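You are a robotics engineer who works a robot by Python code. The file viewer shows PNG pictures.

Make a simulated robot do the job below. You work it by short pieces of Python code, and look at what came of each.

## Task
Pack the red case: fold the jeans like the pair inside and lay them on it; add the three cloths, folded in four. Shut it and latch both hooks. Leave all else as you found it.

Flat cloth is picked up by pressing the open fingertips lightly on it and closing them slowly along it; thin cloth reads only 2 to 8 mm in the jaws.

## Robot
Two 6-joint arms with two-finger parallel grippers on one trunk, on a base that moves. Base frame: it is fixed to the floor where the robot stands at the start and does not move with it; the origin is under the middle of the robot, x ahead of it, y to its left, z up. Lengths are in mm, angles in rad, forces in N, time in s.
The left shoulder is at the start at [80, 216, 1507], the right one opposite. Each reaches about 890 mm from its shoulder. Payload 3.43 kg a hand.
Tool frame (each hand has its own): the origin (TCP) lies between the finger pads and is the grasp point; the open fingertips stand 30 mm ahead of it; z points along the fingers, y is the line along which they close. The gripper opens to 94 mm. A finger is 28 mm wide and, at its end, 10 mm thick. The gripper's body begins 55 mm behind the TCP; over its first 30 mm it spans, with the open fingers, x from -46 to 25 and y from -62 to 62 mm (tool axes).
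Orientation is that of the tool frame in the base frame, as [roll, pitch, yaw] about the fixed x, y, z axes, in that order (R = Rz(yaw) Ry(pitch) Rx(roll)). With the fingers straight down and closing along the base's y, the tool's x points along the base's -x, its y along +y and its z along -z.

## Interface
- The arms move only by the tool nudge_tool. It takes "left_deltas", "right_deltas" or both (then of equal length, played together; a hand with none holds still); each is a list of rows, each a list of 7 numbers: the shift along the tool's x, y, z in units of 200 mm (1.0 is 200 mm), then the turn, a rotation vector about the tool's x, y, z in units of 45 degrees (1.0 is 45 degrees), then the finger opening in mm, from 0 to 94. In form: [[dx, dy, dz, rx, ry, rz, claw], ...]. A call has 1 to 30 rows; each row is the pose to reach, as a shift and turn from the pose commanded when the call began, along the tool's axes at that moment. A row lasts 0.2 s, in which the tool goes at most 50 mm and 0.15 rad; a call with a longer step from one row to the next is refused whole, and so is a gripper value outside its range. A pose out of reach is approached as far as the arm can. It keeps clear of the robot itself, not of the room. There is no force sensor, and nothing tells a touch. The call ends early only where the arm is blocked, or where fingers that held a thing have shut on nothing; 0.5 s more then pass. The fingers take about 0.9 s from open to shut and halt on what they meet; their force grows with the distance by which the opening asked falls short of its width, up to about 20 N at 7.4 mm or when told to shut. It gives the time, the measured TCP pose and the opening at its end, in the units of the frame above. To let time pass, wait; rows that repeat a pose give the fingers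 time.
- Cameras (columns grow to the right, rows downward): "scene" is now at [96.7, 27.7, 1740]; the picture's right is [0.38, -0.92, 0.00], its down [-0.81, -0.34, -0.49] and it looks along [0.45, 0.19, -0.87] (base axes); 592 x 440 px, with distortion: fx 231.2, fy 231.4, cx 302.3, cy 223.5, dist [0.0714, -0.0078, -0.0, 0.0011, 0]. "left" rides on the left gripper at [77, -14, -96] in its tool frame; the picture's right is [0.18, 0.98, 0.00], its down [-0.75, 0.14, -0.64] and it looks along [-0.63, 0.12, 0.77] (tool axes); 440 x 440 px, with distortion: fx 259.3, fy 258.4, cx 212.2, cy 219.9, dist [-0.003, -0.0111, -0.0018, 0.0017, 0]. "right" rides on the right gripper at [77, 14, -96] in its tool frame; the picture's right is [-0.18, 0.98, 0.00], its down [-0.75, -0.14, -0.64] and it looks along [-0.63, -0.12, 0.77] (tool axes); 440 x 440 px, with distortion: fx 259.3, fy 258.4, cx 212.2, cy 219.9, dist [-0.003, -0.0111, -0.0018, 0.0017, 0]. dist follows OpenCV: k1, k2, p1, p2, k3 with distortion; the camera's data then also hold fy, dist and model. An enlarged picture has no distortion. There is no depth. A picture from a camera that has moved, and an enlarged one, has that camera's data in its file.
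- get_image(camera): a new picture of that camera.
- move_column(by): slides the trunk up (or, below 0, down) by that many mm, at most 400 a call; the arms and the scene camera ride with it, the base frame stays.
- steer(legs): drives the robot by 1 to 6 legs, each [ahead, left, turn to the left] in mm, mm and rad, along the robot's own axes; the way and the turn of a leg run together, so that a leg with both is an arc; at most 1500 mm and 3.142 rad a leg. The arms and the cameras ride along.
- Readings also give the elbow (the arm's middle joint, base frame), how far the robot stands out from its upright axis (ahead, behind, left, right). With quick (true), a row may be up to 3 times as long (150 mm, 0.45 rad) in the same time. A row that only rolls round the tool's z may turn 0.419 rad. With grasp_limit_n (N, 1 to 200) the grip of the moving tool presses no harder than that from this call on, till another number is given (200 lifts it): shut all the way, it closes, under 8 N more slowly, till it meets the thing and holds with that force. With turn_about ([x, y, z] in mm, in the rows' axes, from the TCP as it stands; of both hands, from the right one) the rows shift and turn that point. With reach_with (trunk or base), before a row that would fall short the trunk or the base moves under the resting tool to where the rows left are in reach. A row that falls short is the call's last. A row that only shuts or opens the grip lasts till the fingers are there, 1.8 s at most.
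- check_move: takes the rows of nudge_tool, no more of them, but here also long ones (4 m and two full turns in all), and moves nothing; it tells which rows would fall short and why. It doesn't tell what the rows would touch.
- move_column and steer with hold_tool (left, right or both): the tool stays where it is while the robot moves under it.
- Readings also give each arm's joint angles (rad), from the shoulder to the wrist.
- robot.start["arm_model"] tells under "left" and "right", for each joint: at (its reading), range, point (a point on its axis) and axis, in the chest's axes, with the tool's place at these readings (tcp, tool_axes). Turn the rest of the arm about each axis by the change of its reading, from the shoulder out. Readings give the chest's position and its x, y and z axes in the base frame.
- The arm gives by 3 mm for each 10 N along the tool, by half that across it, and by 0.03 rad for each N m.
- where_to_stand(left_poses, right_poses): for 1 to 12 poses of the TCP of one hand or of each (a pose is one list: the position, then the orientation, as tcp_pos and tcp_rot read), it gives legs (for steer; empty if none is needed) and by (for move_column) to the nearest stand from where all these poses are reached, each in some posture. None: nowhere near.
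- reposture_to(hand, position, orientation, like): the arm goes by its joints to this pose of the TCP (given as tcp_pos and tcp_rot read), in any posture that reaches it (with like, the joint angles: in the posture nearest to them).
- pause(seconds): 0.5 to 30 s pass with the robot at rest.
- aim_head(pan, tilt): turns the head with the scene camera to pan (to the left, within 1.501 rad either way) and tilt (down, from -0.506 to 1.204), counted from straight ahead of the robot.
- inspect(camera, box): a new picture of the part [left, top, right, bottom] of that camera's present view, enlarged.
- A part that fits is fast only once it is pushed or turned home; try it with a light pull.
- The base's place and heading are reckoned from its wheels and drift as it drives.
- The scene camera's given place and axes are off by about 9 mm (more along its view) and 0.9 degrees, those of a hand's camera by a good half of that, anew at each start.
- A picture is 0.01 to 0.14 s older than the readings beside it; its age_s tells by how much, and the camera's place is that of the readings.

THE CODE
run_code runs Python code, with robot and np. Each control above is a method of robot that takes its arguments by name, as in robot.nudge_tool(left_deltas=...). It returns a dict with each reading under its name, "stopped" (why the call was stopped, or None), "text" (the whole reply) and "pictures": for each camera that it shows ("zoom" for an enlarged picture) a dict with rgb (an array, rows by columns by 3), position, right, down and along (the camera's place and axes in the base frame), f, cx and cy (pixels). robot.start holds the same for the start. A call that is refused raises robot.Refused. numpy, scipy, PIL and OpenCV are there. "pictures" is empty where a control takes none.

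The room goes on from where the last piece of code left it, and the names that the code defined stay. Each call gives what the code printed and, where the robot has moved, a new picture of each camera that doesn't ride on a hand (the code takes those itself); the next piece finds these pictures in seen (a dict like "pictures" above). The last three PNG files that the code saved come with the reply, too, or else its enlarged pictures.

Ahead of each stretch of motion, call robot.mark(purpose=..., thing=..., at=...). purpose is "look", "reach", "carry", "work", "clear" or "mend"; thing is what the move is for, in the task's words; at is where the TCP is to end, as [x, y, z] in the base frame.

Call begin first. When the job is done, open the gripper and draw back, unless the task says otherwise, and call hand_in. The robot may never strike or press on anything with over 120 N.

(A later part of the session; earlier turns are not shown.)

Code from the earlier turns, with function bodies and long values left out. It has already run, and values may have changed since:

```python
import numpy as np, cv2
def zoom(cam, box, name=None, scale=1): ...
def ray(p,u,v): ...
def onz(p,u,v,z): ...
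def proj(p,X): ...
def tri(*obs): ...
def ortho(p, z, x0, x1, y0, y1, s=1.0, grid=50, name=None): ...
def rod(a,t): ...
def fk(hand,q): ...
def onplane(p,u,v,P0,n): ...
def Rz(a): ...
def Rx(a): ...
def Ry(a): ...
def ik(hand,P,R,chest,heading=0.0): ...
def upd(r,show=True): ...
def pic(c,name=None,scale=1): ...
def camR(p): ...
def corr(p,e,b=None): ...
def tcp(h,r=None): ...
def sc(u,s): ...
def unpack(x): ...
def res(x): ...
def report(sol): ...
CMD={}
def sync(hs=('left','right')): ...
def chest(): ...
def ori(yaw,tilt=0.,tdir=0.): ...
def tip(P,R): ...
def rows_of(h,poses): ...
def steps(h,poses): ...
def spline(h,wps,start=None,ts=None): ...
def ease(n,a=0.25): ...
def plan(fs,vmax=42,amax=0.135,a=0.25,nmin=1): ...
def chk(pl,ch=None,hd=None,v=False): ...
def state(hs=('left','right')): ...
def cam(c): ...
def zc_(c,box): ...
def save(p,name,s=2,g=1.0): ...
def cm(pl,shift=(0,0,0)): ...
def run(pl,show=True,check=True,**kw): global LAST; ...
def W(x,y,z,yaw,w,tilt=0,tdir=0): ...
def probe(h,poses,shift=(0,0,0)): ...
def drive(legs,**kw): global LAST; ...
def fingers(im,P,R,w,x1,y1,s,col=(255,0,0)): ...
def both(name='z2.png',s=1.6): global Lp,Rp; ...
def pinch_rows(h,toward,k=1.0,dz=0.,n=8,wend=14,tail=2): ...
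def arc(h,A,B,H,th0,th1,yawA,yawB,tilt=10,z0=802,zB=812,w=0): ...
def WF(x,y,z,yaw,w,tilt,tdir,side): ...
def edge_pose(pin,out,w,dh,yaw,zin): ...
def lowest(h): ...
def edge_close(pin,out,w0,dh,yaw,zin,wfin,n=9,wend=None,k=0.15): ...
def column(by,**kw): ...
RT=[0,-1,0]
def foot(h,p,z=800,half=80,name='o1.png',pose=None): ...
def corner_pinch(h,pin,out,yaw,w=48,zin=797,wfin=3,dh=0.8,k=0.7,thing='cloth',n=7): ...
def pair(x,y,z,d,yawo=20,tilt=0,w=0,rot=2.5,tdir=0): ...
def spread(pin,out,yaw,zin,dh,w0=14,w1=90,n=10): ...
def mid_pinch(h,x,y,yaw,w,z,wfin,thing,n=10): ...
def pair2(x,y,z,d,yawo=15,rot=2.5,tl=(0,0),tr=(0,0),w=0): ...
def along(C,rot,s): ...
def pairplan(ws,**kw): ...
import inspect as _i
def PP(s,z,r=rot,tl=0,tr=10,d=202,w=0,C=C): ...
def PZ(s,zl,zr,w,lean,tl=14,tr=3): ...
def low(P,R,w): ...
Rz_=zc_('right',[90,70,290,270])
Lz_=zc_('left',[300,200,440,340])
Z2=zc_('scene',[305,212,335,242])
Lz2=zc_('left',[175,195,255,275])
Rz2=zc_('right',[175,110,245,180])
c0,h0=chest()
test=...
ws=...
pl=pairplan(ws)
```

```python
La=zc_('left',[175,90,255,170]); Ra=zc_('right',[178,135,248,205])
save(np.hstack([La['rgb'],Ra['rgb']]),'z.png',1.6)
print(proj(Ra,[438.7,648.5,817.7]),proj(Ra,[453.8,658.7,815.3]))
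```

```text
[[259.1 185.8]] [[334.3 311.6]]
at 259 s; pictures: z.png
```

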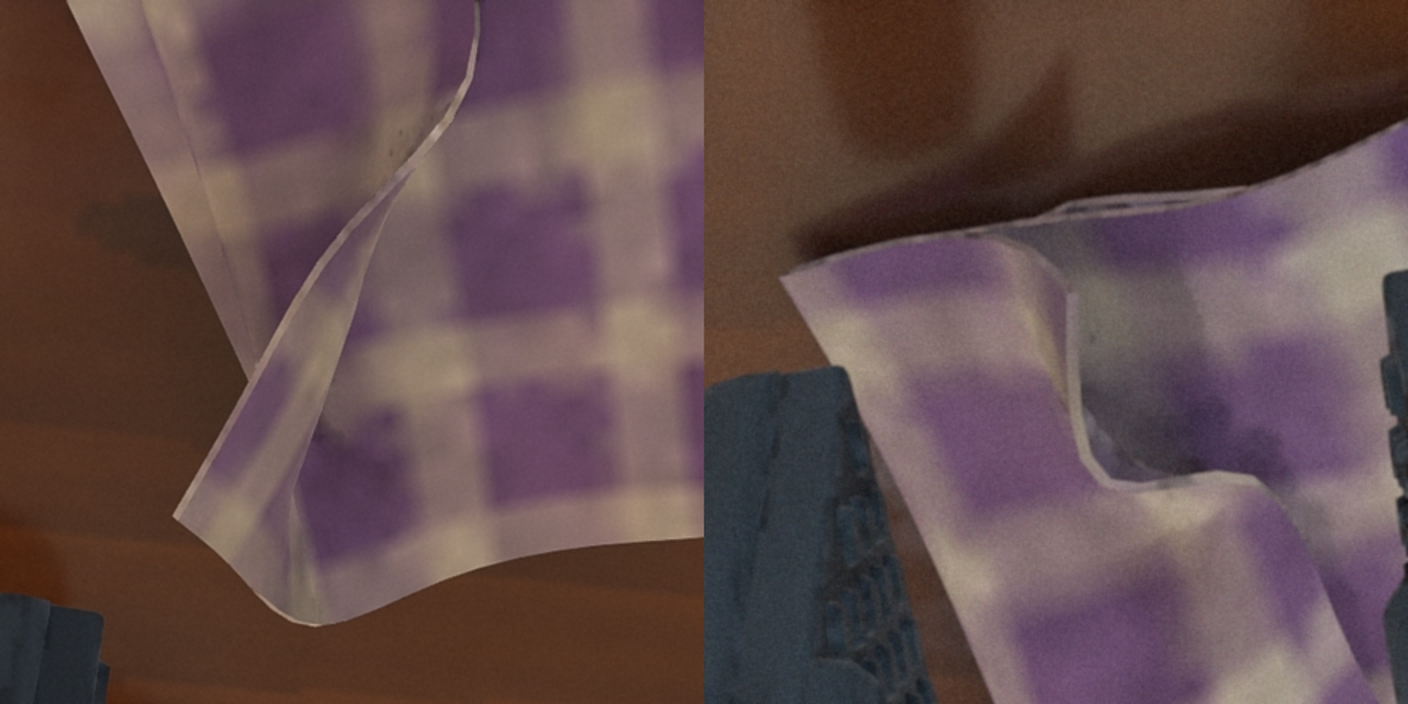

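```python
k=1.6
print('far tip',tri((Lz_,197,353),(La,176/k,516/k)))
print('far tip',tri((Z2,404/1.2,153/1.2),(La,176/k,516/k)))
print('far curl',tri((Z2,350/1.2,108/1.2),(La,315/k,625/k)))
print('far bend',tri((Z2,320/1.2,298/1.2),(La,462/k,95/k)))
print('near tip',tri((Rz2,565/2,422/2),(Ra,(1073-704)/k,293/k)), tri((Lz2,92/2,753/2),(Ra,(1073-704)/k,293/k)))
print('near fold corner',tri((Rz_,323/1.2,82/1.2),(Ra,(781-704)/k,277/k)))
print('near bend',tri((Rz2,200/2,535/2),(Ra,(1255-704)/k,478/k)))
```

```text
far tip (array([625.3, 721.8, 852. ]), [5.3, 5.3])
far tip (array([641.2, 714.5, 824.7]), [0.9, 0.9])
far curl (array([657.3, 727.5, 817. ]), [1.0, 1.0])
far bend (array([598.6, 734.3, 829.7]), [0.6, 0.6])
near tip (array([438.3, 646.5, 819.7]), [1.0, 1.0]) (array([439.9, 645.9, 816. ]), [0.2, 0.2])
near fold corner (array([447. , 628.9, 806.8]), [1.1, 1.1])
near bend (array([453.9, 660. , 812.6]), [0.1, 0.1])
at 259 s; pictures: none, as the robot has not moved
```

```python
im=np.ascontiguousarray(Lz_['rgb']).copy(); im=cv2.resize(im,None,fx=2,fy=2)
for (u,v),col in (((176,516),(255,0,0)),((315,625),(0,255,0)),((462,95),(0,255,255)),((320,262),(255,255,0))):
    for z in range(805,850,5):
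        P=onz(La,u/k,v/k,z); q=proj(Lz_,P)[0]*2
        cv2.circle(im,(int(q[0]),int(q[1])),3,col,-1); cv2.putText(im,str(z),(int(q[0])+4,int(q[1])),0,0.4,col,1)
    print([np.round(onz(La,u/k,v/k,z),1) for z in (815,825)])
save(im,'z.png',1)
```

```text
[array([648.2, 714.7, 815. ]), array([640.9, 715.5, 825. ])]
[array([658.5, 728.4, 815. ]), array([650.6, 728.4, 825. ])]
[array([606.4, 734.9, 815. ]), array([601.5, 734.5, 825. ])]
[array([621.7, 725.3, 815. ]), array([615.9, 725.5, 825. ])]
at 259 s; pictures: z.png
```

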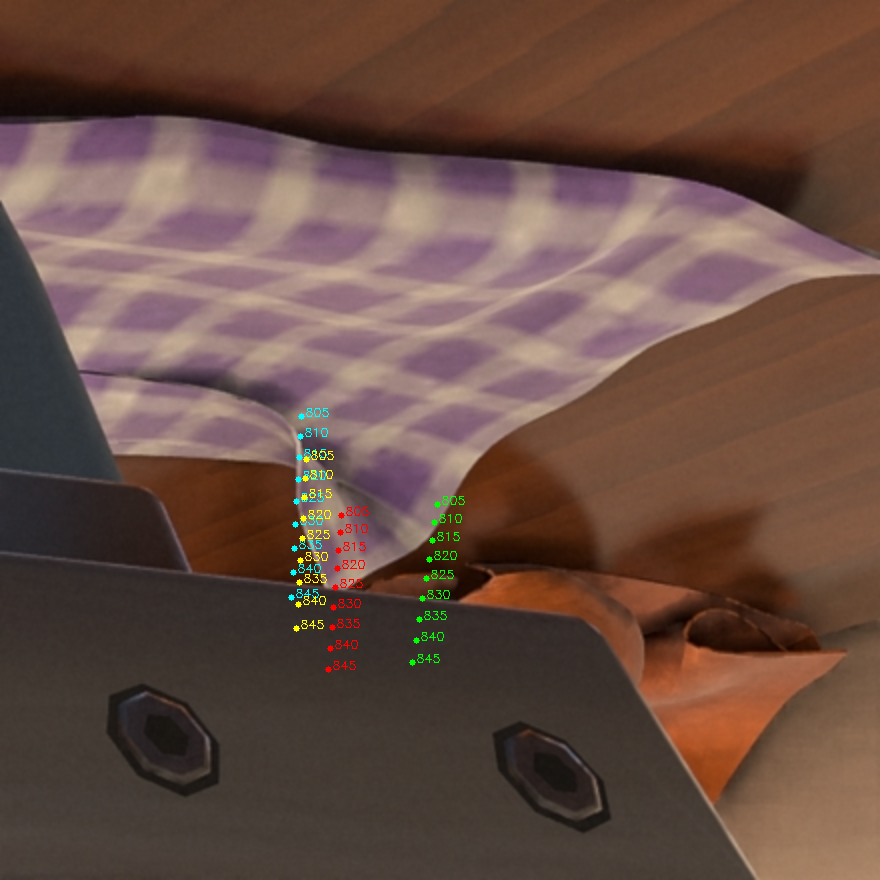

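```python
def G(wl,wr,zl,zr,dy=0): return {'left':WF(638,711+dy,zl,-8,wl,8,-10,RT),'right':WF(442,641+dy*0.6,zr,12,wr,2,12,RT)}
robot.mark(purpose='mend',thing='purple cloth',at=list(G(30,24,814,808)['left'][0]))
pl=pairplan([G(32,26,835,822),G(30,24,814,808)],vmax=18)
for wl,wr,dy in ((22,18,1),(14,12,3),(6,6,5),(0,0,6),(0,0,6),(0,0,6)):
    g=G(wl,wr,814,808,dy)
    for h in pl: pl[h].append(g[h])
chk(pl); run(pl)
both()
```

```text
left n 11 min margin 0.48 at 8 max dq 0.15 min elbow z 1138 q end [-0.55, 0.71, 0.0, 0.52, -0.05, -1.1, 0.39]
right n 11 min margin 0.38 at 0 max dq 0.04 min elbow z 1073 q end [-0.23, -0.14, 0.0, 1.73, -0.0, -1.56, 0.06]
left tcp [634.2 718.  843.5] err [ 0.3  0.3 -0.2] rot err 0.003 w 1.9 t 261.1
right tcp [440.9 645.1 837.3] err [-0.1  0.7 -0.7] rot err 0.004 w 1.5 t 261.1
at 261 s; pictures: scene, z2.png
```

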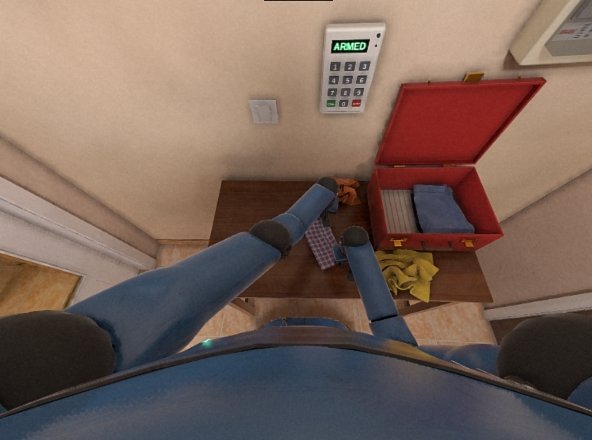

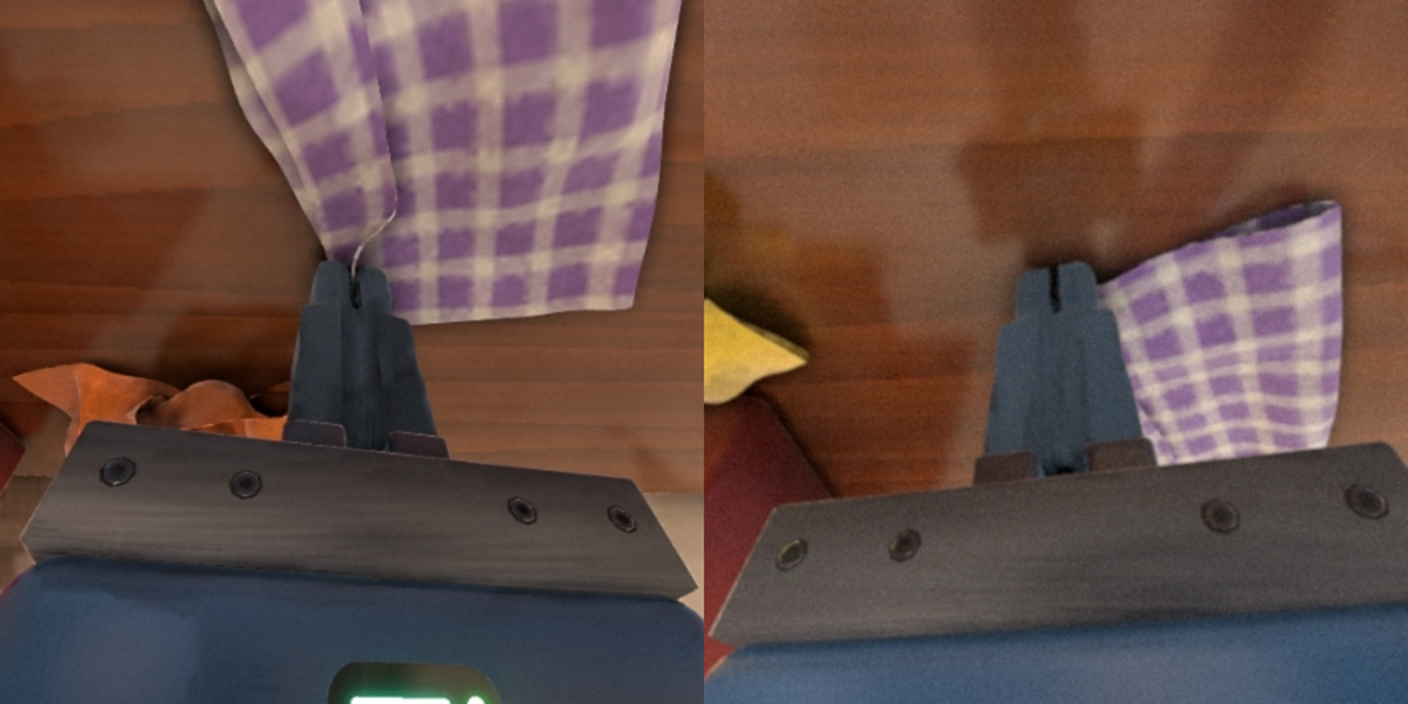

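```python
C=np.array([554.5,675.5]); rot=-66.6
def Q(s,z,d=230,yl=23,yr=23,tl=6,tr=8,w=0,dl=0,dr=0):
    e=np.array([np.cos(np.radians(rot+90)),np.sin(np.radians(rot+90))])
    a=along(C,rot,s+dl)+e*d/2; b=along(C,rot,s+dr)-e*d/2
    return {'left':W(*a,z,yl,w,tl,0),'right':W(*b,z,yr,w,tr,10)}
ws=[Q(18,845,218,8,18,8,4),Q(60,884,228,20,23,8,10),Q(120,900,230,23,23,4,14),Q(165,891,230,23,23,2,14),Q(192,872,230,23,23,0,12)]
pl=pairplan(ws,vmax=26); chk(pl)
robot.mark(purpose='mend',thing='purple cloth',at=list(ws[-1]['left'][0]))
run(pl)
Z=zc_('scene',[275,205,365,295])
ortho(Z,800,340,700,600,960,2.5,20,'o.png')
both()
```

```text
left n 15 min margin 0.3 at 11 max dq 0.16 min elbow z 1105 q end [-0.24, 0.32, 0.0, 1.37, -0.0, -1.69, 0.61]
right n 15 min margin 0.36 at 5 max dq 0.09 min elbow z 1073 q end [-0.87, -0.16, 0.0, 1.93, -0.14, -1.62, 0.49]
left tcp [582.3 897.7 901.2] err [-1.5  0.3 -0.8] rot err 0.005 w 1.9 t 264.7
right tcp [366.5 805.5 900.3] err [-0.1  0.5 -1. ] rot err 0.005 w 1.5 t 264.7
at 265 s; pictures: scene, o.png, z2.png
```

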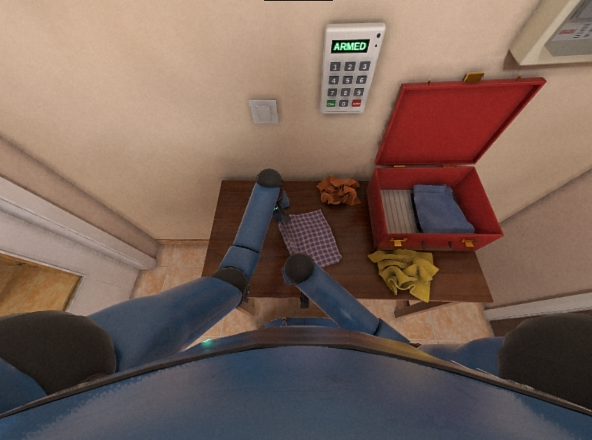

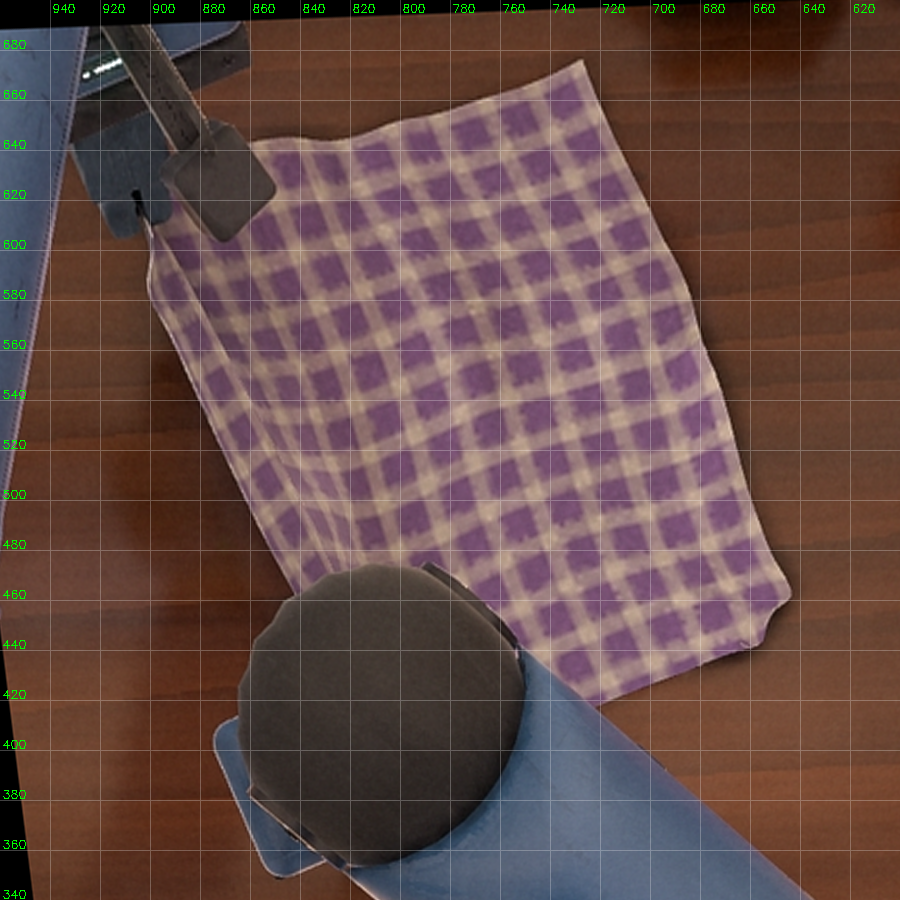

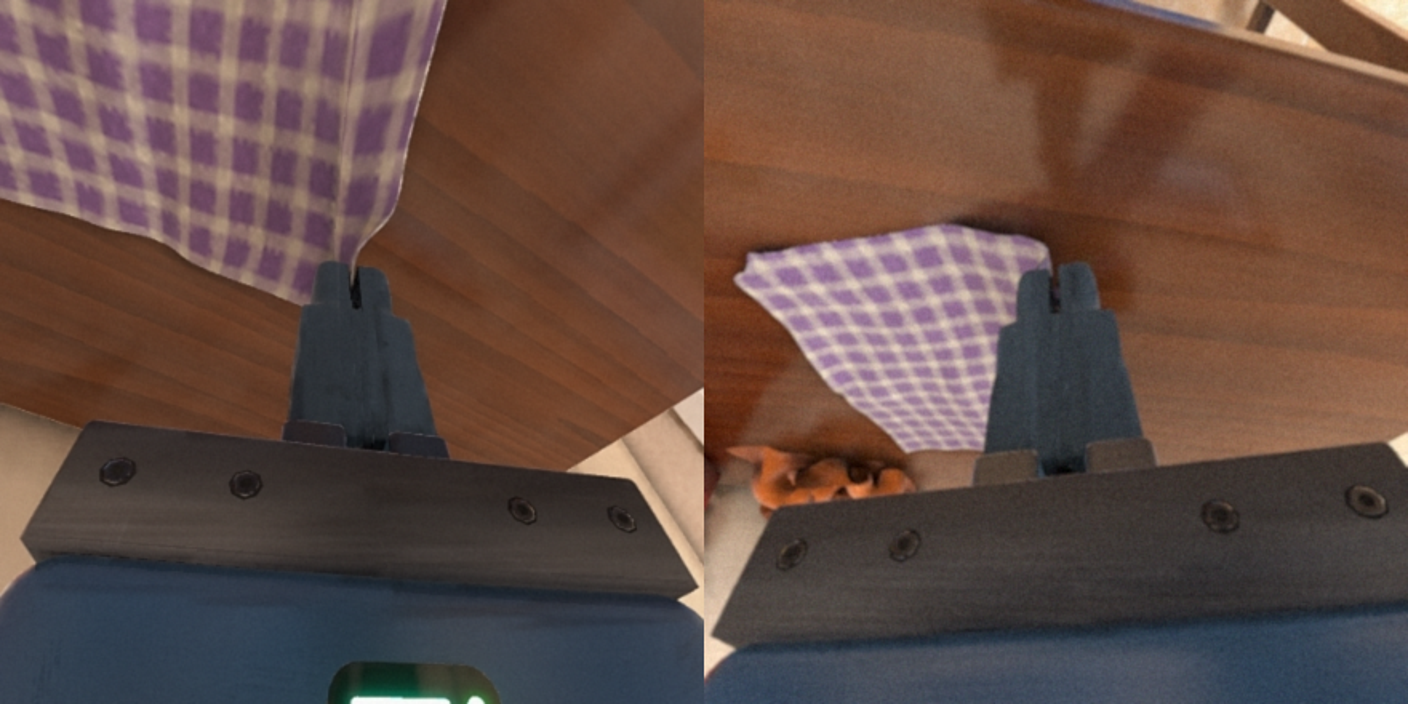

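```python
C=np.array([558,681.5]); rot=-68.5
def Q(s,z,d=238,yl=21,yr=21,tl=6,tr=8,w=0,dl=0,dr=0,ll=0,lr=0,zr=None):
    e=np.array([np.cos(np.radians(rot+90)),np.sin(np.radians(rot+90))]); b_=np.array([-e[1],e[0]])
    a=along(C,rot,s+dl)+e*d/2; b=along(C,rot,s+dr)-e*d/2
    vl=e*tl+b_*ll; vr=e*tr+b_*lr
    return {'left':W(*a,z,yl,w,np.linalg.norm(vl),np.degrees(np.arctan2(vl[1],vl[0]))),'right':W(*b,zr or z,yr,w,np.linalg.norm(vr),np.degrees(np.arctan2(vr[1],vr[0])))}
ws=[Q(165,888,236,tl=2,tr=14),Q(120,898,238,tl=6,tr=14),Q(72,884,238,tl=10,tr=10,lr=5),Q(38,852,238,tl=12,tr=6,lr=12),Q(23,822,238,tl=14,tr=3,lr=18)]
pl=pairplan(ws,vmax=24); chk(pl)
if cm(pl):
    robot.mark(purpose='work',thing='purple cloth',at=list(ws[-1]['left'][0]))
    run(pl)
    Z=zc_('scene',[280,200,370,290])
    ortho(Z,802,360,720,590,950,2.5,20,'o.png')
    both()
```

```text
left n 12 min margin 0.31 at 0 max dq 0.14 min elbow z 1107 q end [-0.54, 0.7, 0.0, 0.56, -0.21, -1.11, 0.95]
right n 12 min margin 0.37 at 7 max dq 0.11 min elbow z 1073 q end [-0.04, -0.11, 0.0, 1.71, 0.32, -1.64, -0.27]
check: every row is in reach
left tcp [652.6 743.6 851.2] err [-0.9 -0.3  0.1] rot err 0.009 w 1.9 t 267.7
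right tcp [441.4 650.3 850.4] err [ 0.6  0.2 -0.1] rot err 0.007 w 1.5 t 267.7
at 268 s; pictures: scene, o.png, z2.png
```

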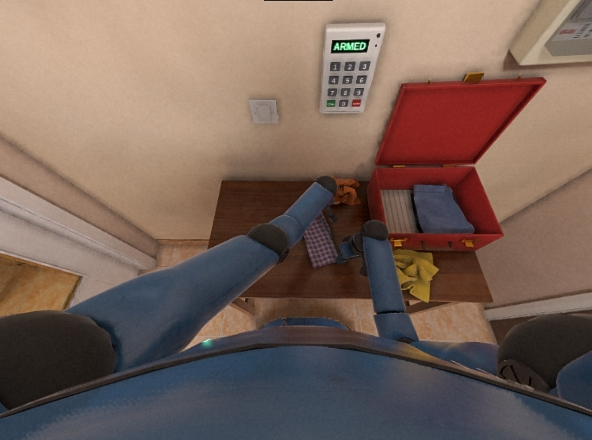

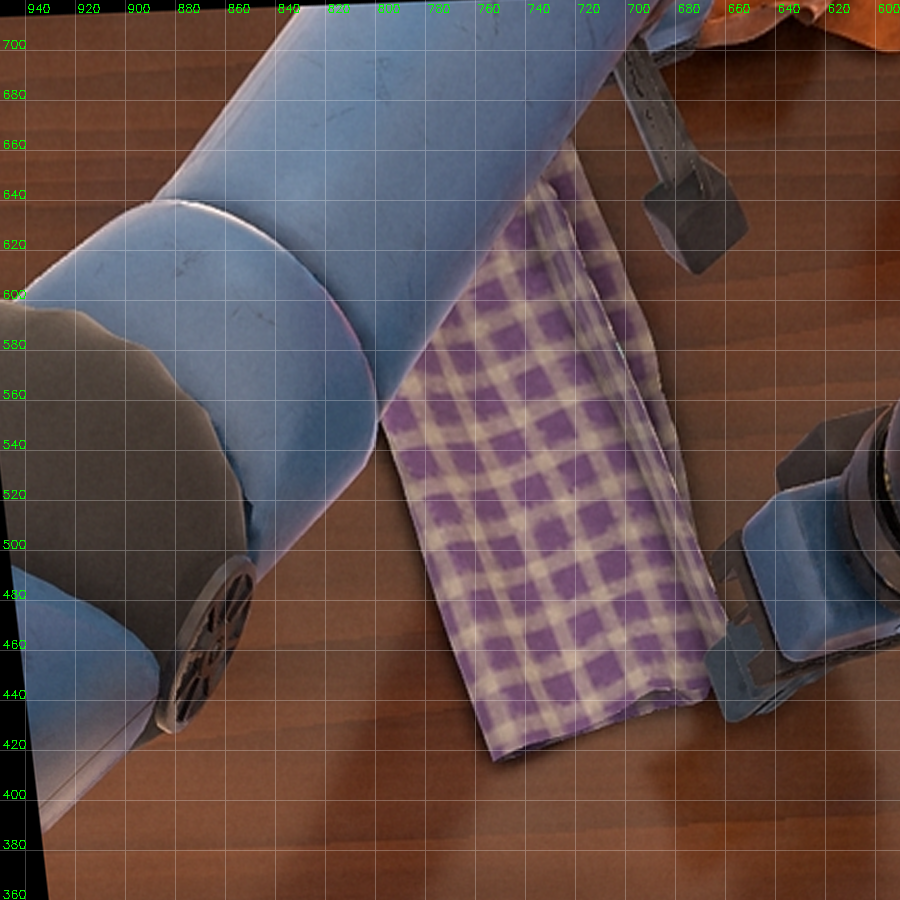

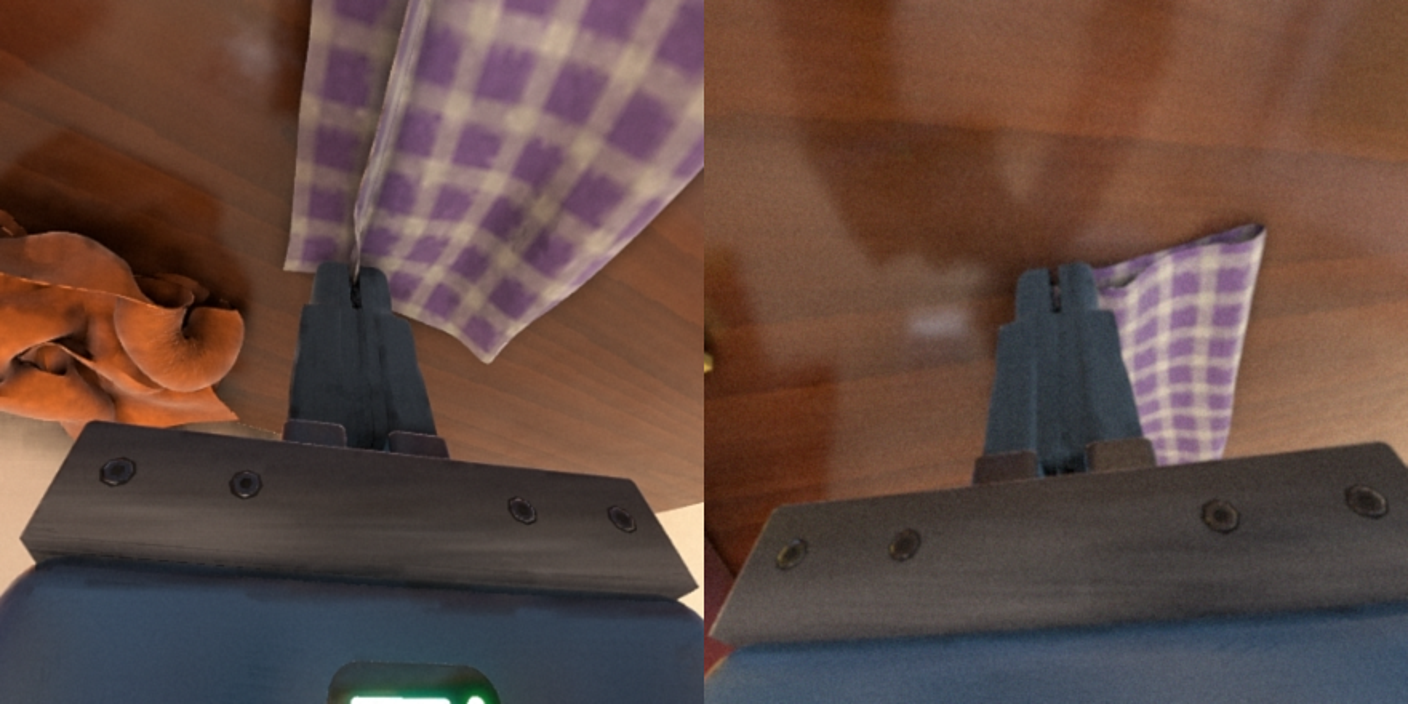

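```python
seq=[Q(17,820.5,238,tl=15,tr=3,lr=19),Q(10,817,237,tl=17,tr=2,lr=21,zr=816),Q(3,813,236,tl=19,tr=1,lr=23,zr=811),Q(-1,811,235,tl=20,tr=0,lr=24,zr=808.5),
     Q(-3,811,235,tl=20,tr=0,lr=24,zr=808.5,w=8),Q(-7,811,235,tl=21,tr=0,lr=24,zr=810,w=16),Q(-10,811.5,235,tl=21,tr=0,lr=24,zr=811,w=20),Q(-18,812,235,tl=22,tr=0,lr=22,zr=811,w=22),Q(-26,818,235,tl=22,tr=0,lr=18,zr=817,w=24),Q(-28,836,232,tl=20,tr=0,lr=12,zr=832,w=26)]
pl={h:[q[h] for q in seq] for h in CMD}
chk(pl,v=True); cm(pl)
print([low(*p) for p in pl['left']]); print([low(*p) for p in pl['right']])
P,R,w=pl['right'][4]; print(P-100*R[:,2],P-200*R[:,2])
```

```text
left n 10 min margin -9 at 2 max dq 0.09 min elbow z 1190 q end [-0.58, 0.76, 0.0, 0.41, -0.28, -1.0, 1.04]
[0.46, 0.38, -9, -9, -9, -9, -9, -9, -9, -9]
right n 10 min margin 0.29 at 9 max dq 0.09 min elbow z 1073 q end [0.02, -0.05, 0.0, 1.7, 0.2, -1.72, -0.33]
[0.36, 0.34, 0.33, 0.31, 0.31, 0.3, 0.3, 0.3, 0.3, 0.29]
check: left hand would fall short: row 4, 5, 6, 7, 8, 9, 10 (row 4: the arm is stretched; short by 3.0 mm and 0.017 rad; the last pose is in reach with the trunk moved by -150.0 mm; with reach_with the robot looks for a place from which the rows are in reach)
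[[np.float64(816.9), np.float64(816.9)], [np.float64(812.9), np.float64(812.9)], [np.float64(808.4), np.float64(808.4)], [np.float64(806.2), np.float64(806.2)], [np.float64(806.2), np.float64(806.2)], [np.float64(805.9), np.float64(806.0)], [np.float64(806.4), np.float64(806.5)], [np.float64(806.7), np.float64(806.8)], [np.float64(812.7), np.float64(812.8)], [np.float64(831.1), np.float64(831.3)]]
[[np.float64(816.6), np.float64(819.8)], [np.float64(812.0), np.float64(815.6)], [np.float64(806.9), np.float64(810.8)], [np.float64(804.4), np.float64(808.5)], [np.float64(802.8), np.float64(810.1)], [np.float64(802.6), np.float64(813.2)], [np.float64(802.8), np.float64(815.0)], [np.float64(803.1), np.float64(815.1)], [np.float64(810.2), np.float64(820.7)], [np.float64(827.2), np.float64(834.7)]]
[469.2 586.4 927.3] [ 484.1  548.6 1018.6]
at 268 s; pictures: scene
```

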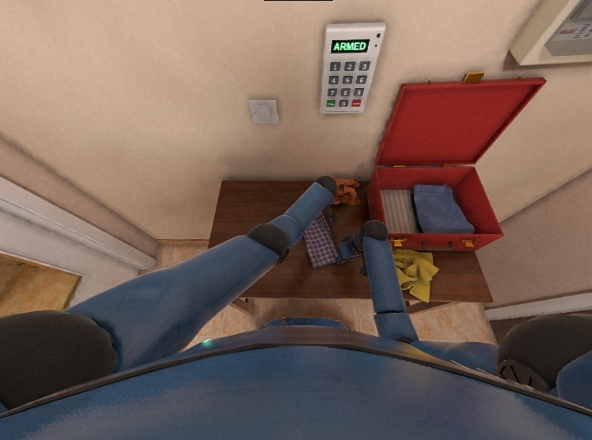

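```python
robot.mark(purpose='work',thing='purple cloth',at=list(seq[3]['left'][0]))
column(-45,hold_tool='both')
seq=[Q(17,820.5,238,tl=14,tr=3,lr=19),Q(10,817,237,tl=14,tr=2,lr=20,zr=816),Q(3,813,236,tl=15,tr=1,lr=21,zr=811),Q(-1,810,235,tl=15,tr=0,lr=22,zr=808.5),
     Q(-3,810,235,tl=15,tr=0,lr=22,zr=809,w=8),Q(-7,810,235,tl=16,tr=0,lr=22,zr=811,w=16),Q(-10,810.5,235,tl=16,tr=0,lr=21,zr=812,w=20),Q(-17,811,235,tl=17,tr=0,lr=19,zr=812,w=22),Q(-23,818,235,tl=17,tr=0,lr=15,zr=818,w=24),Q(-22,836,228,tl=16,tr=0,lr=9,zr=832,w=26)]
pl={h:[q[h] for q in seq] for h in CMD}
endL=W(400,800,850,-68,36,14,-68); endR=edge_pose((466,654),201,36,2,111,836)
fL=spline('left',[W(630,745,866,5,30,14,0),W(510,795,880,-35,36,10,-30),endL],start=pl['left'][-1])
fR=spline('right',[W(456,632,846,45,32,5,20),W(450,642,846,85,36,3,20),endR],start=pl['right'][-1])
n=13
for h,f in (('left',fL),('right',fR)): pl[h]+= [f(s) for s in np.interp(np.arange(1,n+1),[0,n-3,n-2,n-1,n],[0,0.86,0.935,0.98,1])]
for h in pl: print(steps(h,pl[h]))
chk(pl,v=True)
if cm(pl):
    run({h:p[:10] for h,p in pl.items()},check=False,show=False)
    robot.mark(purpose='reach',thing='purple cloth',at=list(endR[0]))
    run({h:p[10:] for h,p in pl.items()},check=False)
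    Z=zc_('scene',[275,200,370,295])
    ortho(Z,802,360,720,590,950,2.5,20,'o.png')
    both()
```

```text
t 269.1 stopped: None
  left [652.8, 744.0, 851.0] [-3.138, 0.239, -2.773] w 1.9 q [-0.541, 0.609, 0.0, 0.873, -0.185, -1.326, 0.902]
  right [440.9, 650.7, 850.2] [2.827, 0.056, -2.782] w 1.5 q [-0.044, -0.119, 0.0, 1.861, 0.323, -1.768, -0.229]
  base [55.7, 781.0, 0.037] chest [53.1, 775.2, 1391.5]
(np.float64(35.278023825439924), 0.13472319416662865)
(np.float64(15.605581538601687), 0.13889903708341614)
left n 23 min margin 0.26 at 17 max dq 0.36 min elbow z 1027 q end [-0.54, -0.17, 0.0, 2.01, 0.15, -1.65, -0.65]
[0.7, 0.72, 0.66, 0.6, 0.58, 0.57, 0.54, 0.48, 0.47, 0.63, 0.6, 0.51, 0.45, 0.39, 0.35, 0.3, 0.27, 0.26, 0.27, 0.3, 0.33, 0.35, 0.36]
right n 23 min margin 0.16 at 9 max dq 0.13 min elbow z 1027 q end [-0.23, -0.12, 0.0, 1.94, 0.0, -1.78, -1.67]
[0.23, 0.21, 0.2, 0.19, 0.18, 0.18, 0.17, 0.18, 0.18, 0.16, 0.18, 0.2, 0.23, 0.24, 0.23, 0.22, 0.22, 0.21, 0.21, 0.21, 0.22, 0.23, 0.23]
check: every row is in reach
left tcp [397.3 806.4 878.4] err [ 0.  -0.3 -0.7] rot err 0.007 w 35.3 t 276.0
right tcp [447.8 646.4 865. ] err [-0.2 -0.7 -0.2] rot err 0.006 w 35.7 t 276.0
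at 276 s; pictures: scene, o.png, z2.png
```

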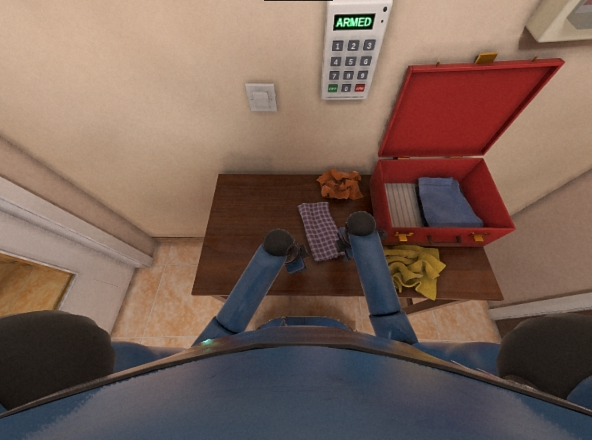

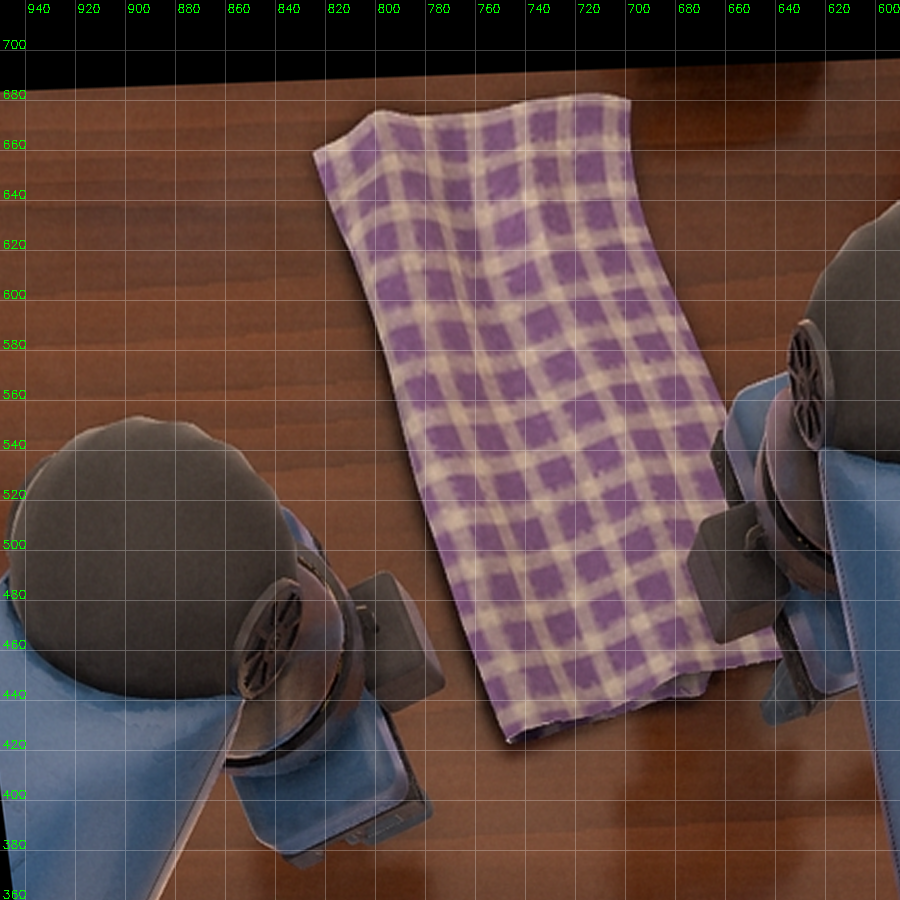

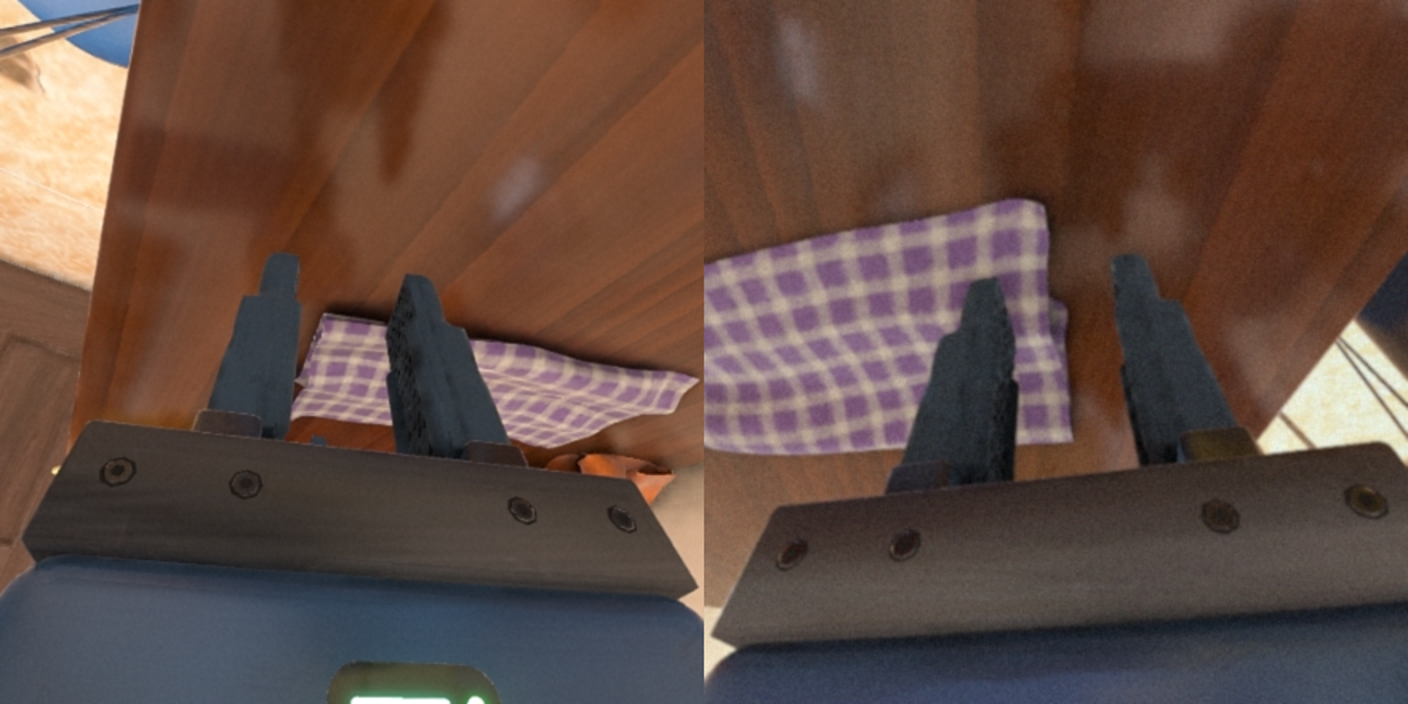

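```python
Ra=zc_('right',[90,100,300,310])
a=foot('right',Ra,802,80,None,pose=edge_pose((472,668),196,36,2,106,797)[:2])
La=zc_('left',[170,180,250,270])
save(np.hstack([a,cv2.resize(La['rgb'],(640,640))]),'o1.png',1)
save(zc_('right',[170,110,260,230]),'z.png',1.6)
```

```text
at 276 s; pictures: o1.png, z.png
```

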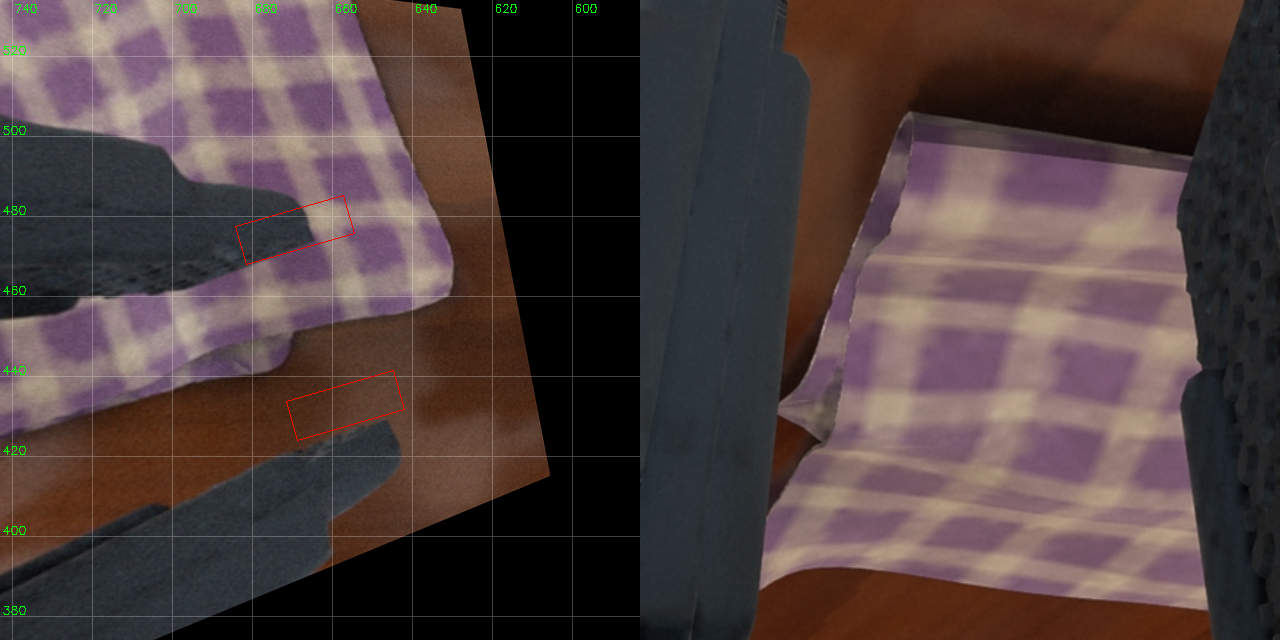

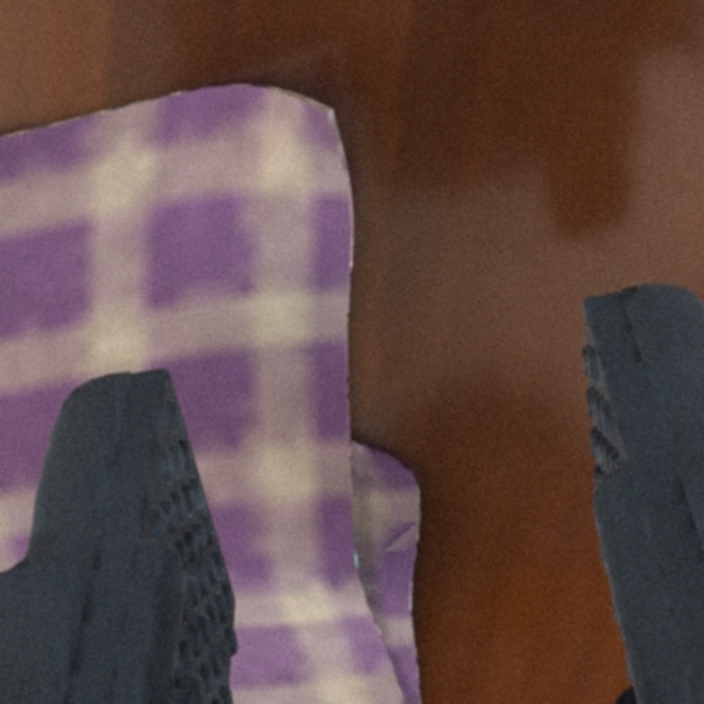

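```python
corner_pinch('right',(474,678),196,106,w=43,zin=798.3,wfin=3,dh=1.8,k=0.6,thing='purple cloth',n=7)
both()
print(CMD['right'][0]+30*CMD['right'][1][:,2])
a=foot('left',zc_('left',[130,150,290,310]),804,80,'o1.png',pose=W(440,735,804,-74,36)[:2])
```

```text
right tcp [457.7 673.6 831.3] err [-1.2 -0.1  3.6] rot err 0.006 w 8.0 t 278.8
[800.4, 801.7]
[461.  674.3 797.8]
at 279 s; pictures: scene, z2.png, o1.png
```

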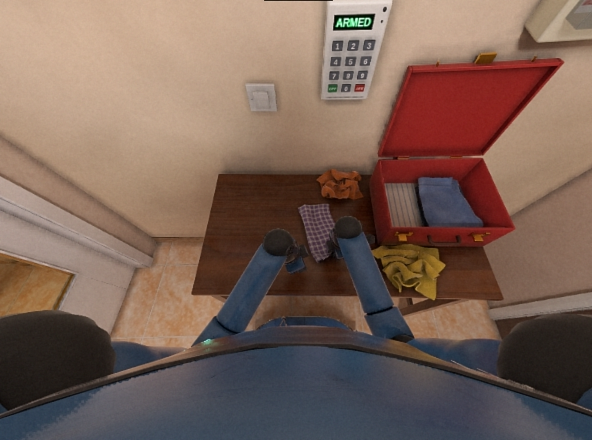

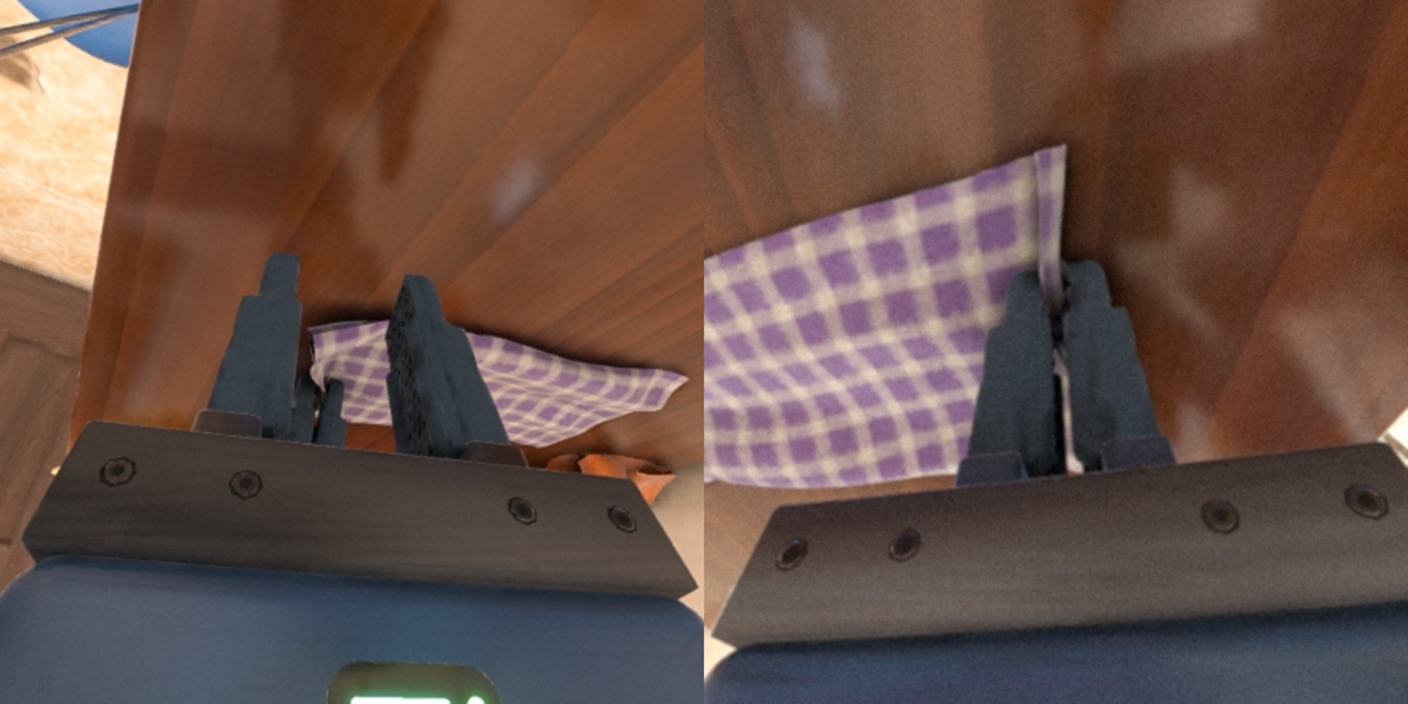

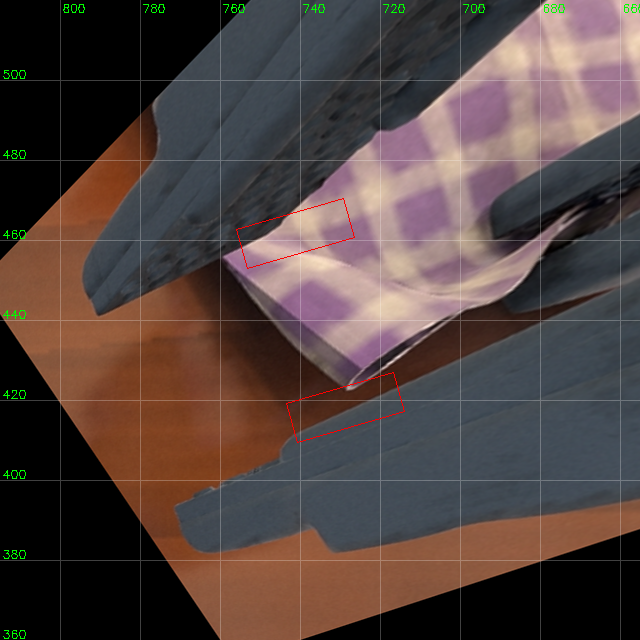

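```python
La=zc_('left',[175,185,255,265]); Z=zc_('scene',[300,235,340,270])
save(np.hstack([La['rgb'],cv2.resize(Z['rgb'],(int(Z['rgb'].shape[1]*440/Z['rgb'].shape[0]),440))]),'z.png',1.5); print(Z['rgb'].shape)
```

```text
(444, 592, 3)
at 279 s; pictures: z.png
```

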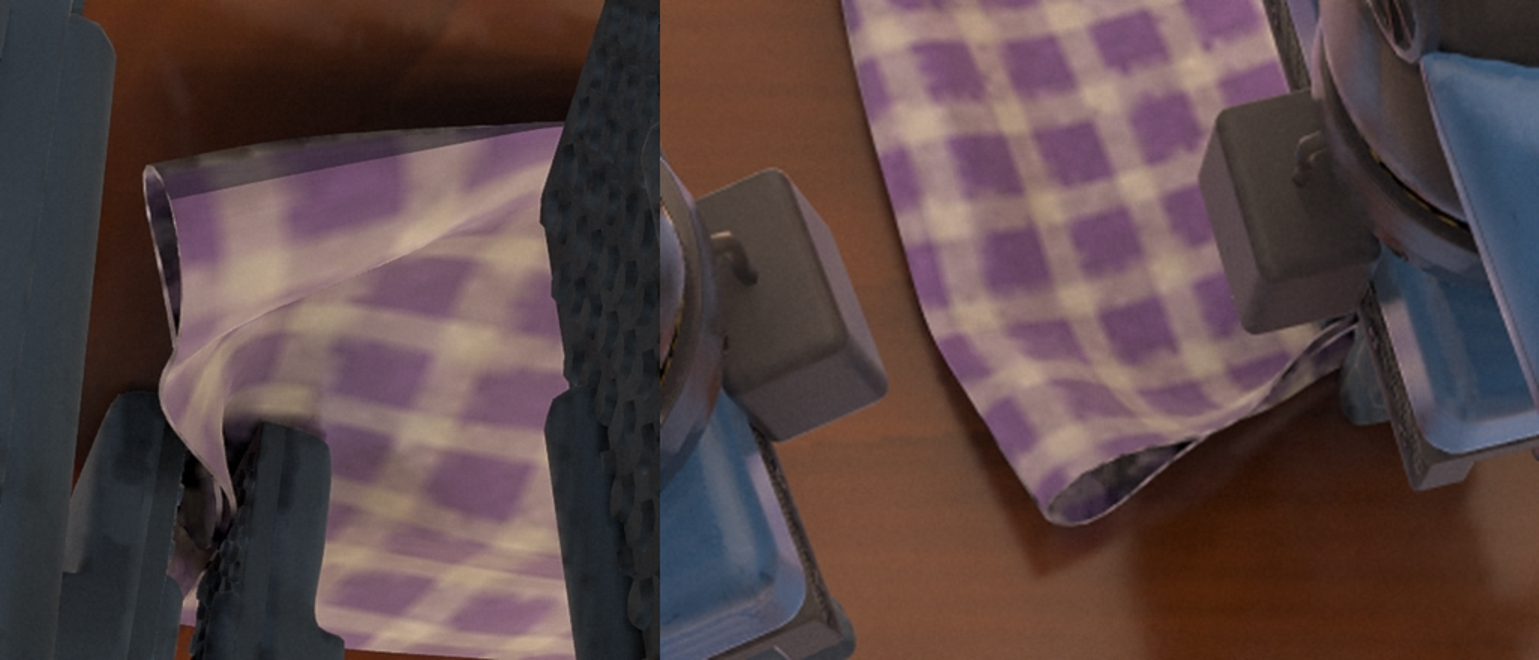

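```python
M=np.array([561,705.]); ax=np.array([np.cos(np.radians(17.3)),np.sin(np.radians(17.3))])
def A(u,h,t=0,w=0,v=0,yaw=107): 
    p=M+ax*u+np.array([-ax[1],ax[0]])*v
    return W(*p,802+h,yaw,w,abs(t),17.3 if t>=0 else 197.3)
ws=[A(-99,14,5),A(-84,46,12),A(-50,78,16),A(0,93,12),A(25,90,9)]
pl=plan({'right':spline('right',ws)},vmax=22); chk(pl)
robot.mark(purpose='work',thing='purple cloth',at=list(A(100,10)[0]))
run(pl)
Z=zc_('scene',[290,190,360,260]); save(Z,'z.png',1.6)
both()
```

```text
right n 11 min margin 0.24 at 9 max dq 0.08 min elbow z 1028 q end [-0.29, 0.24, 0.0, 1.68, -0.0, -1.77, -1.54]
right tcp [579.9 710.6 920.3] err [-0.5 -0.4 -1.3] rot err 0.006 w 2.3 t 281.5
at 281 s; pictures: scene, z.png, z2.png
```

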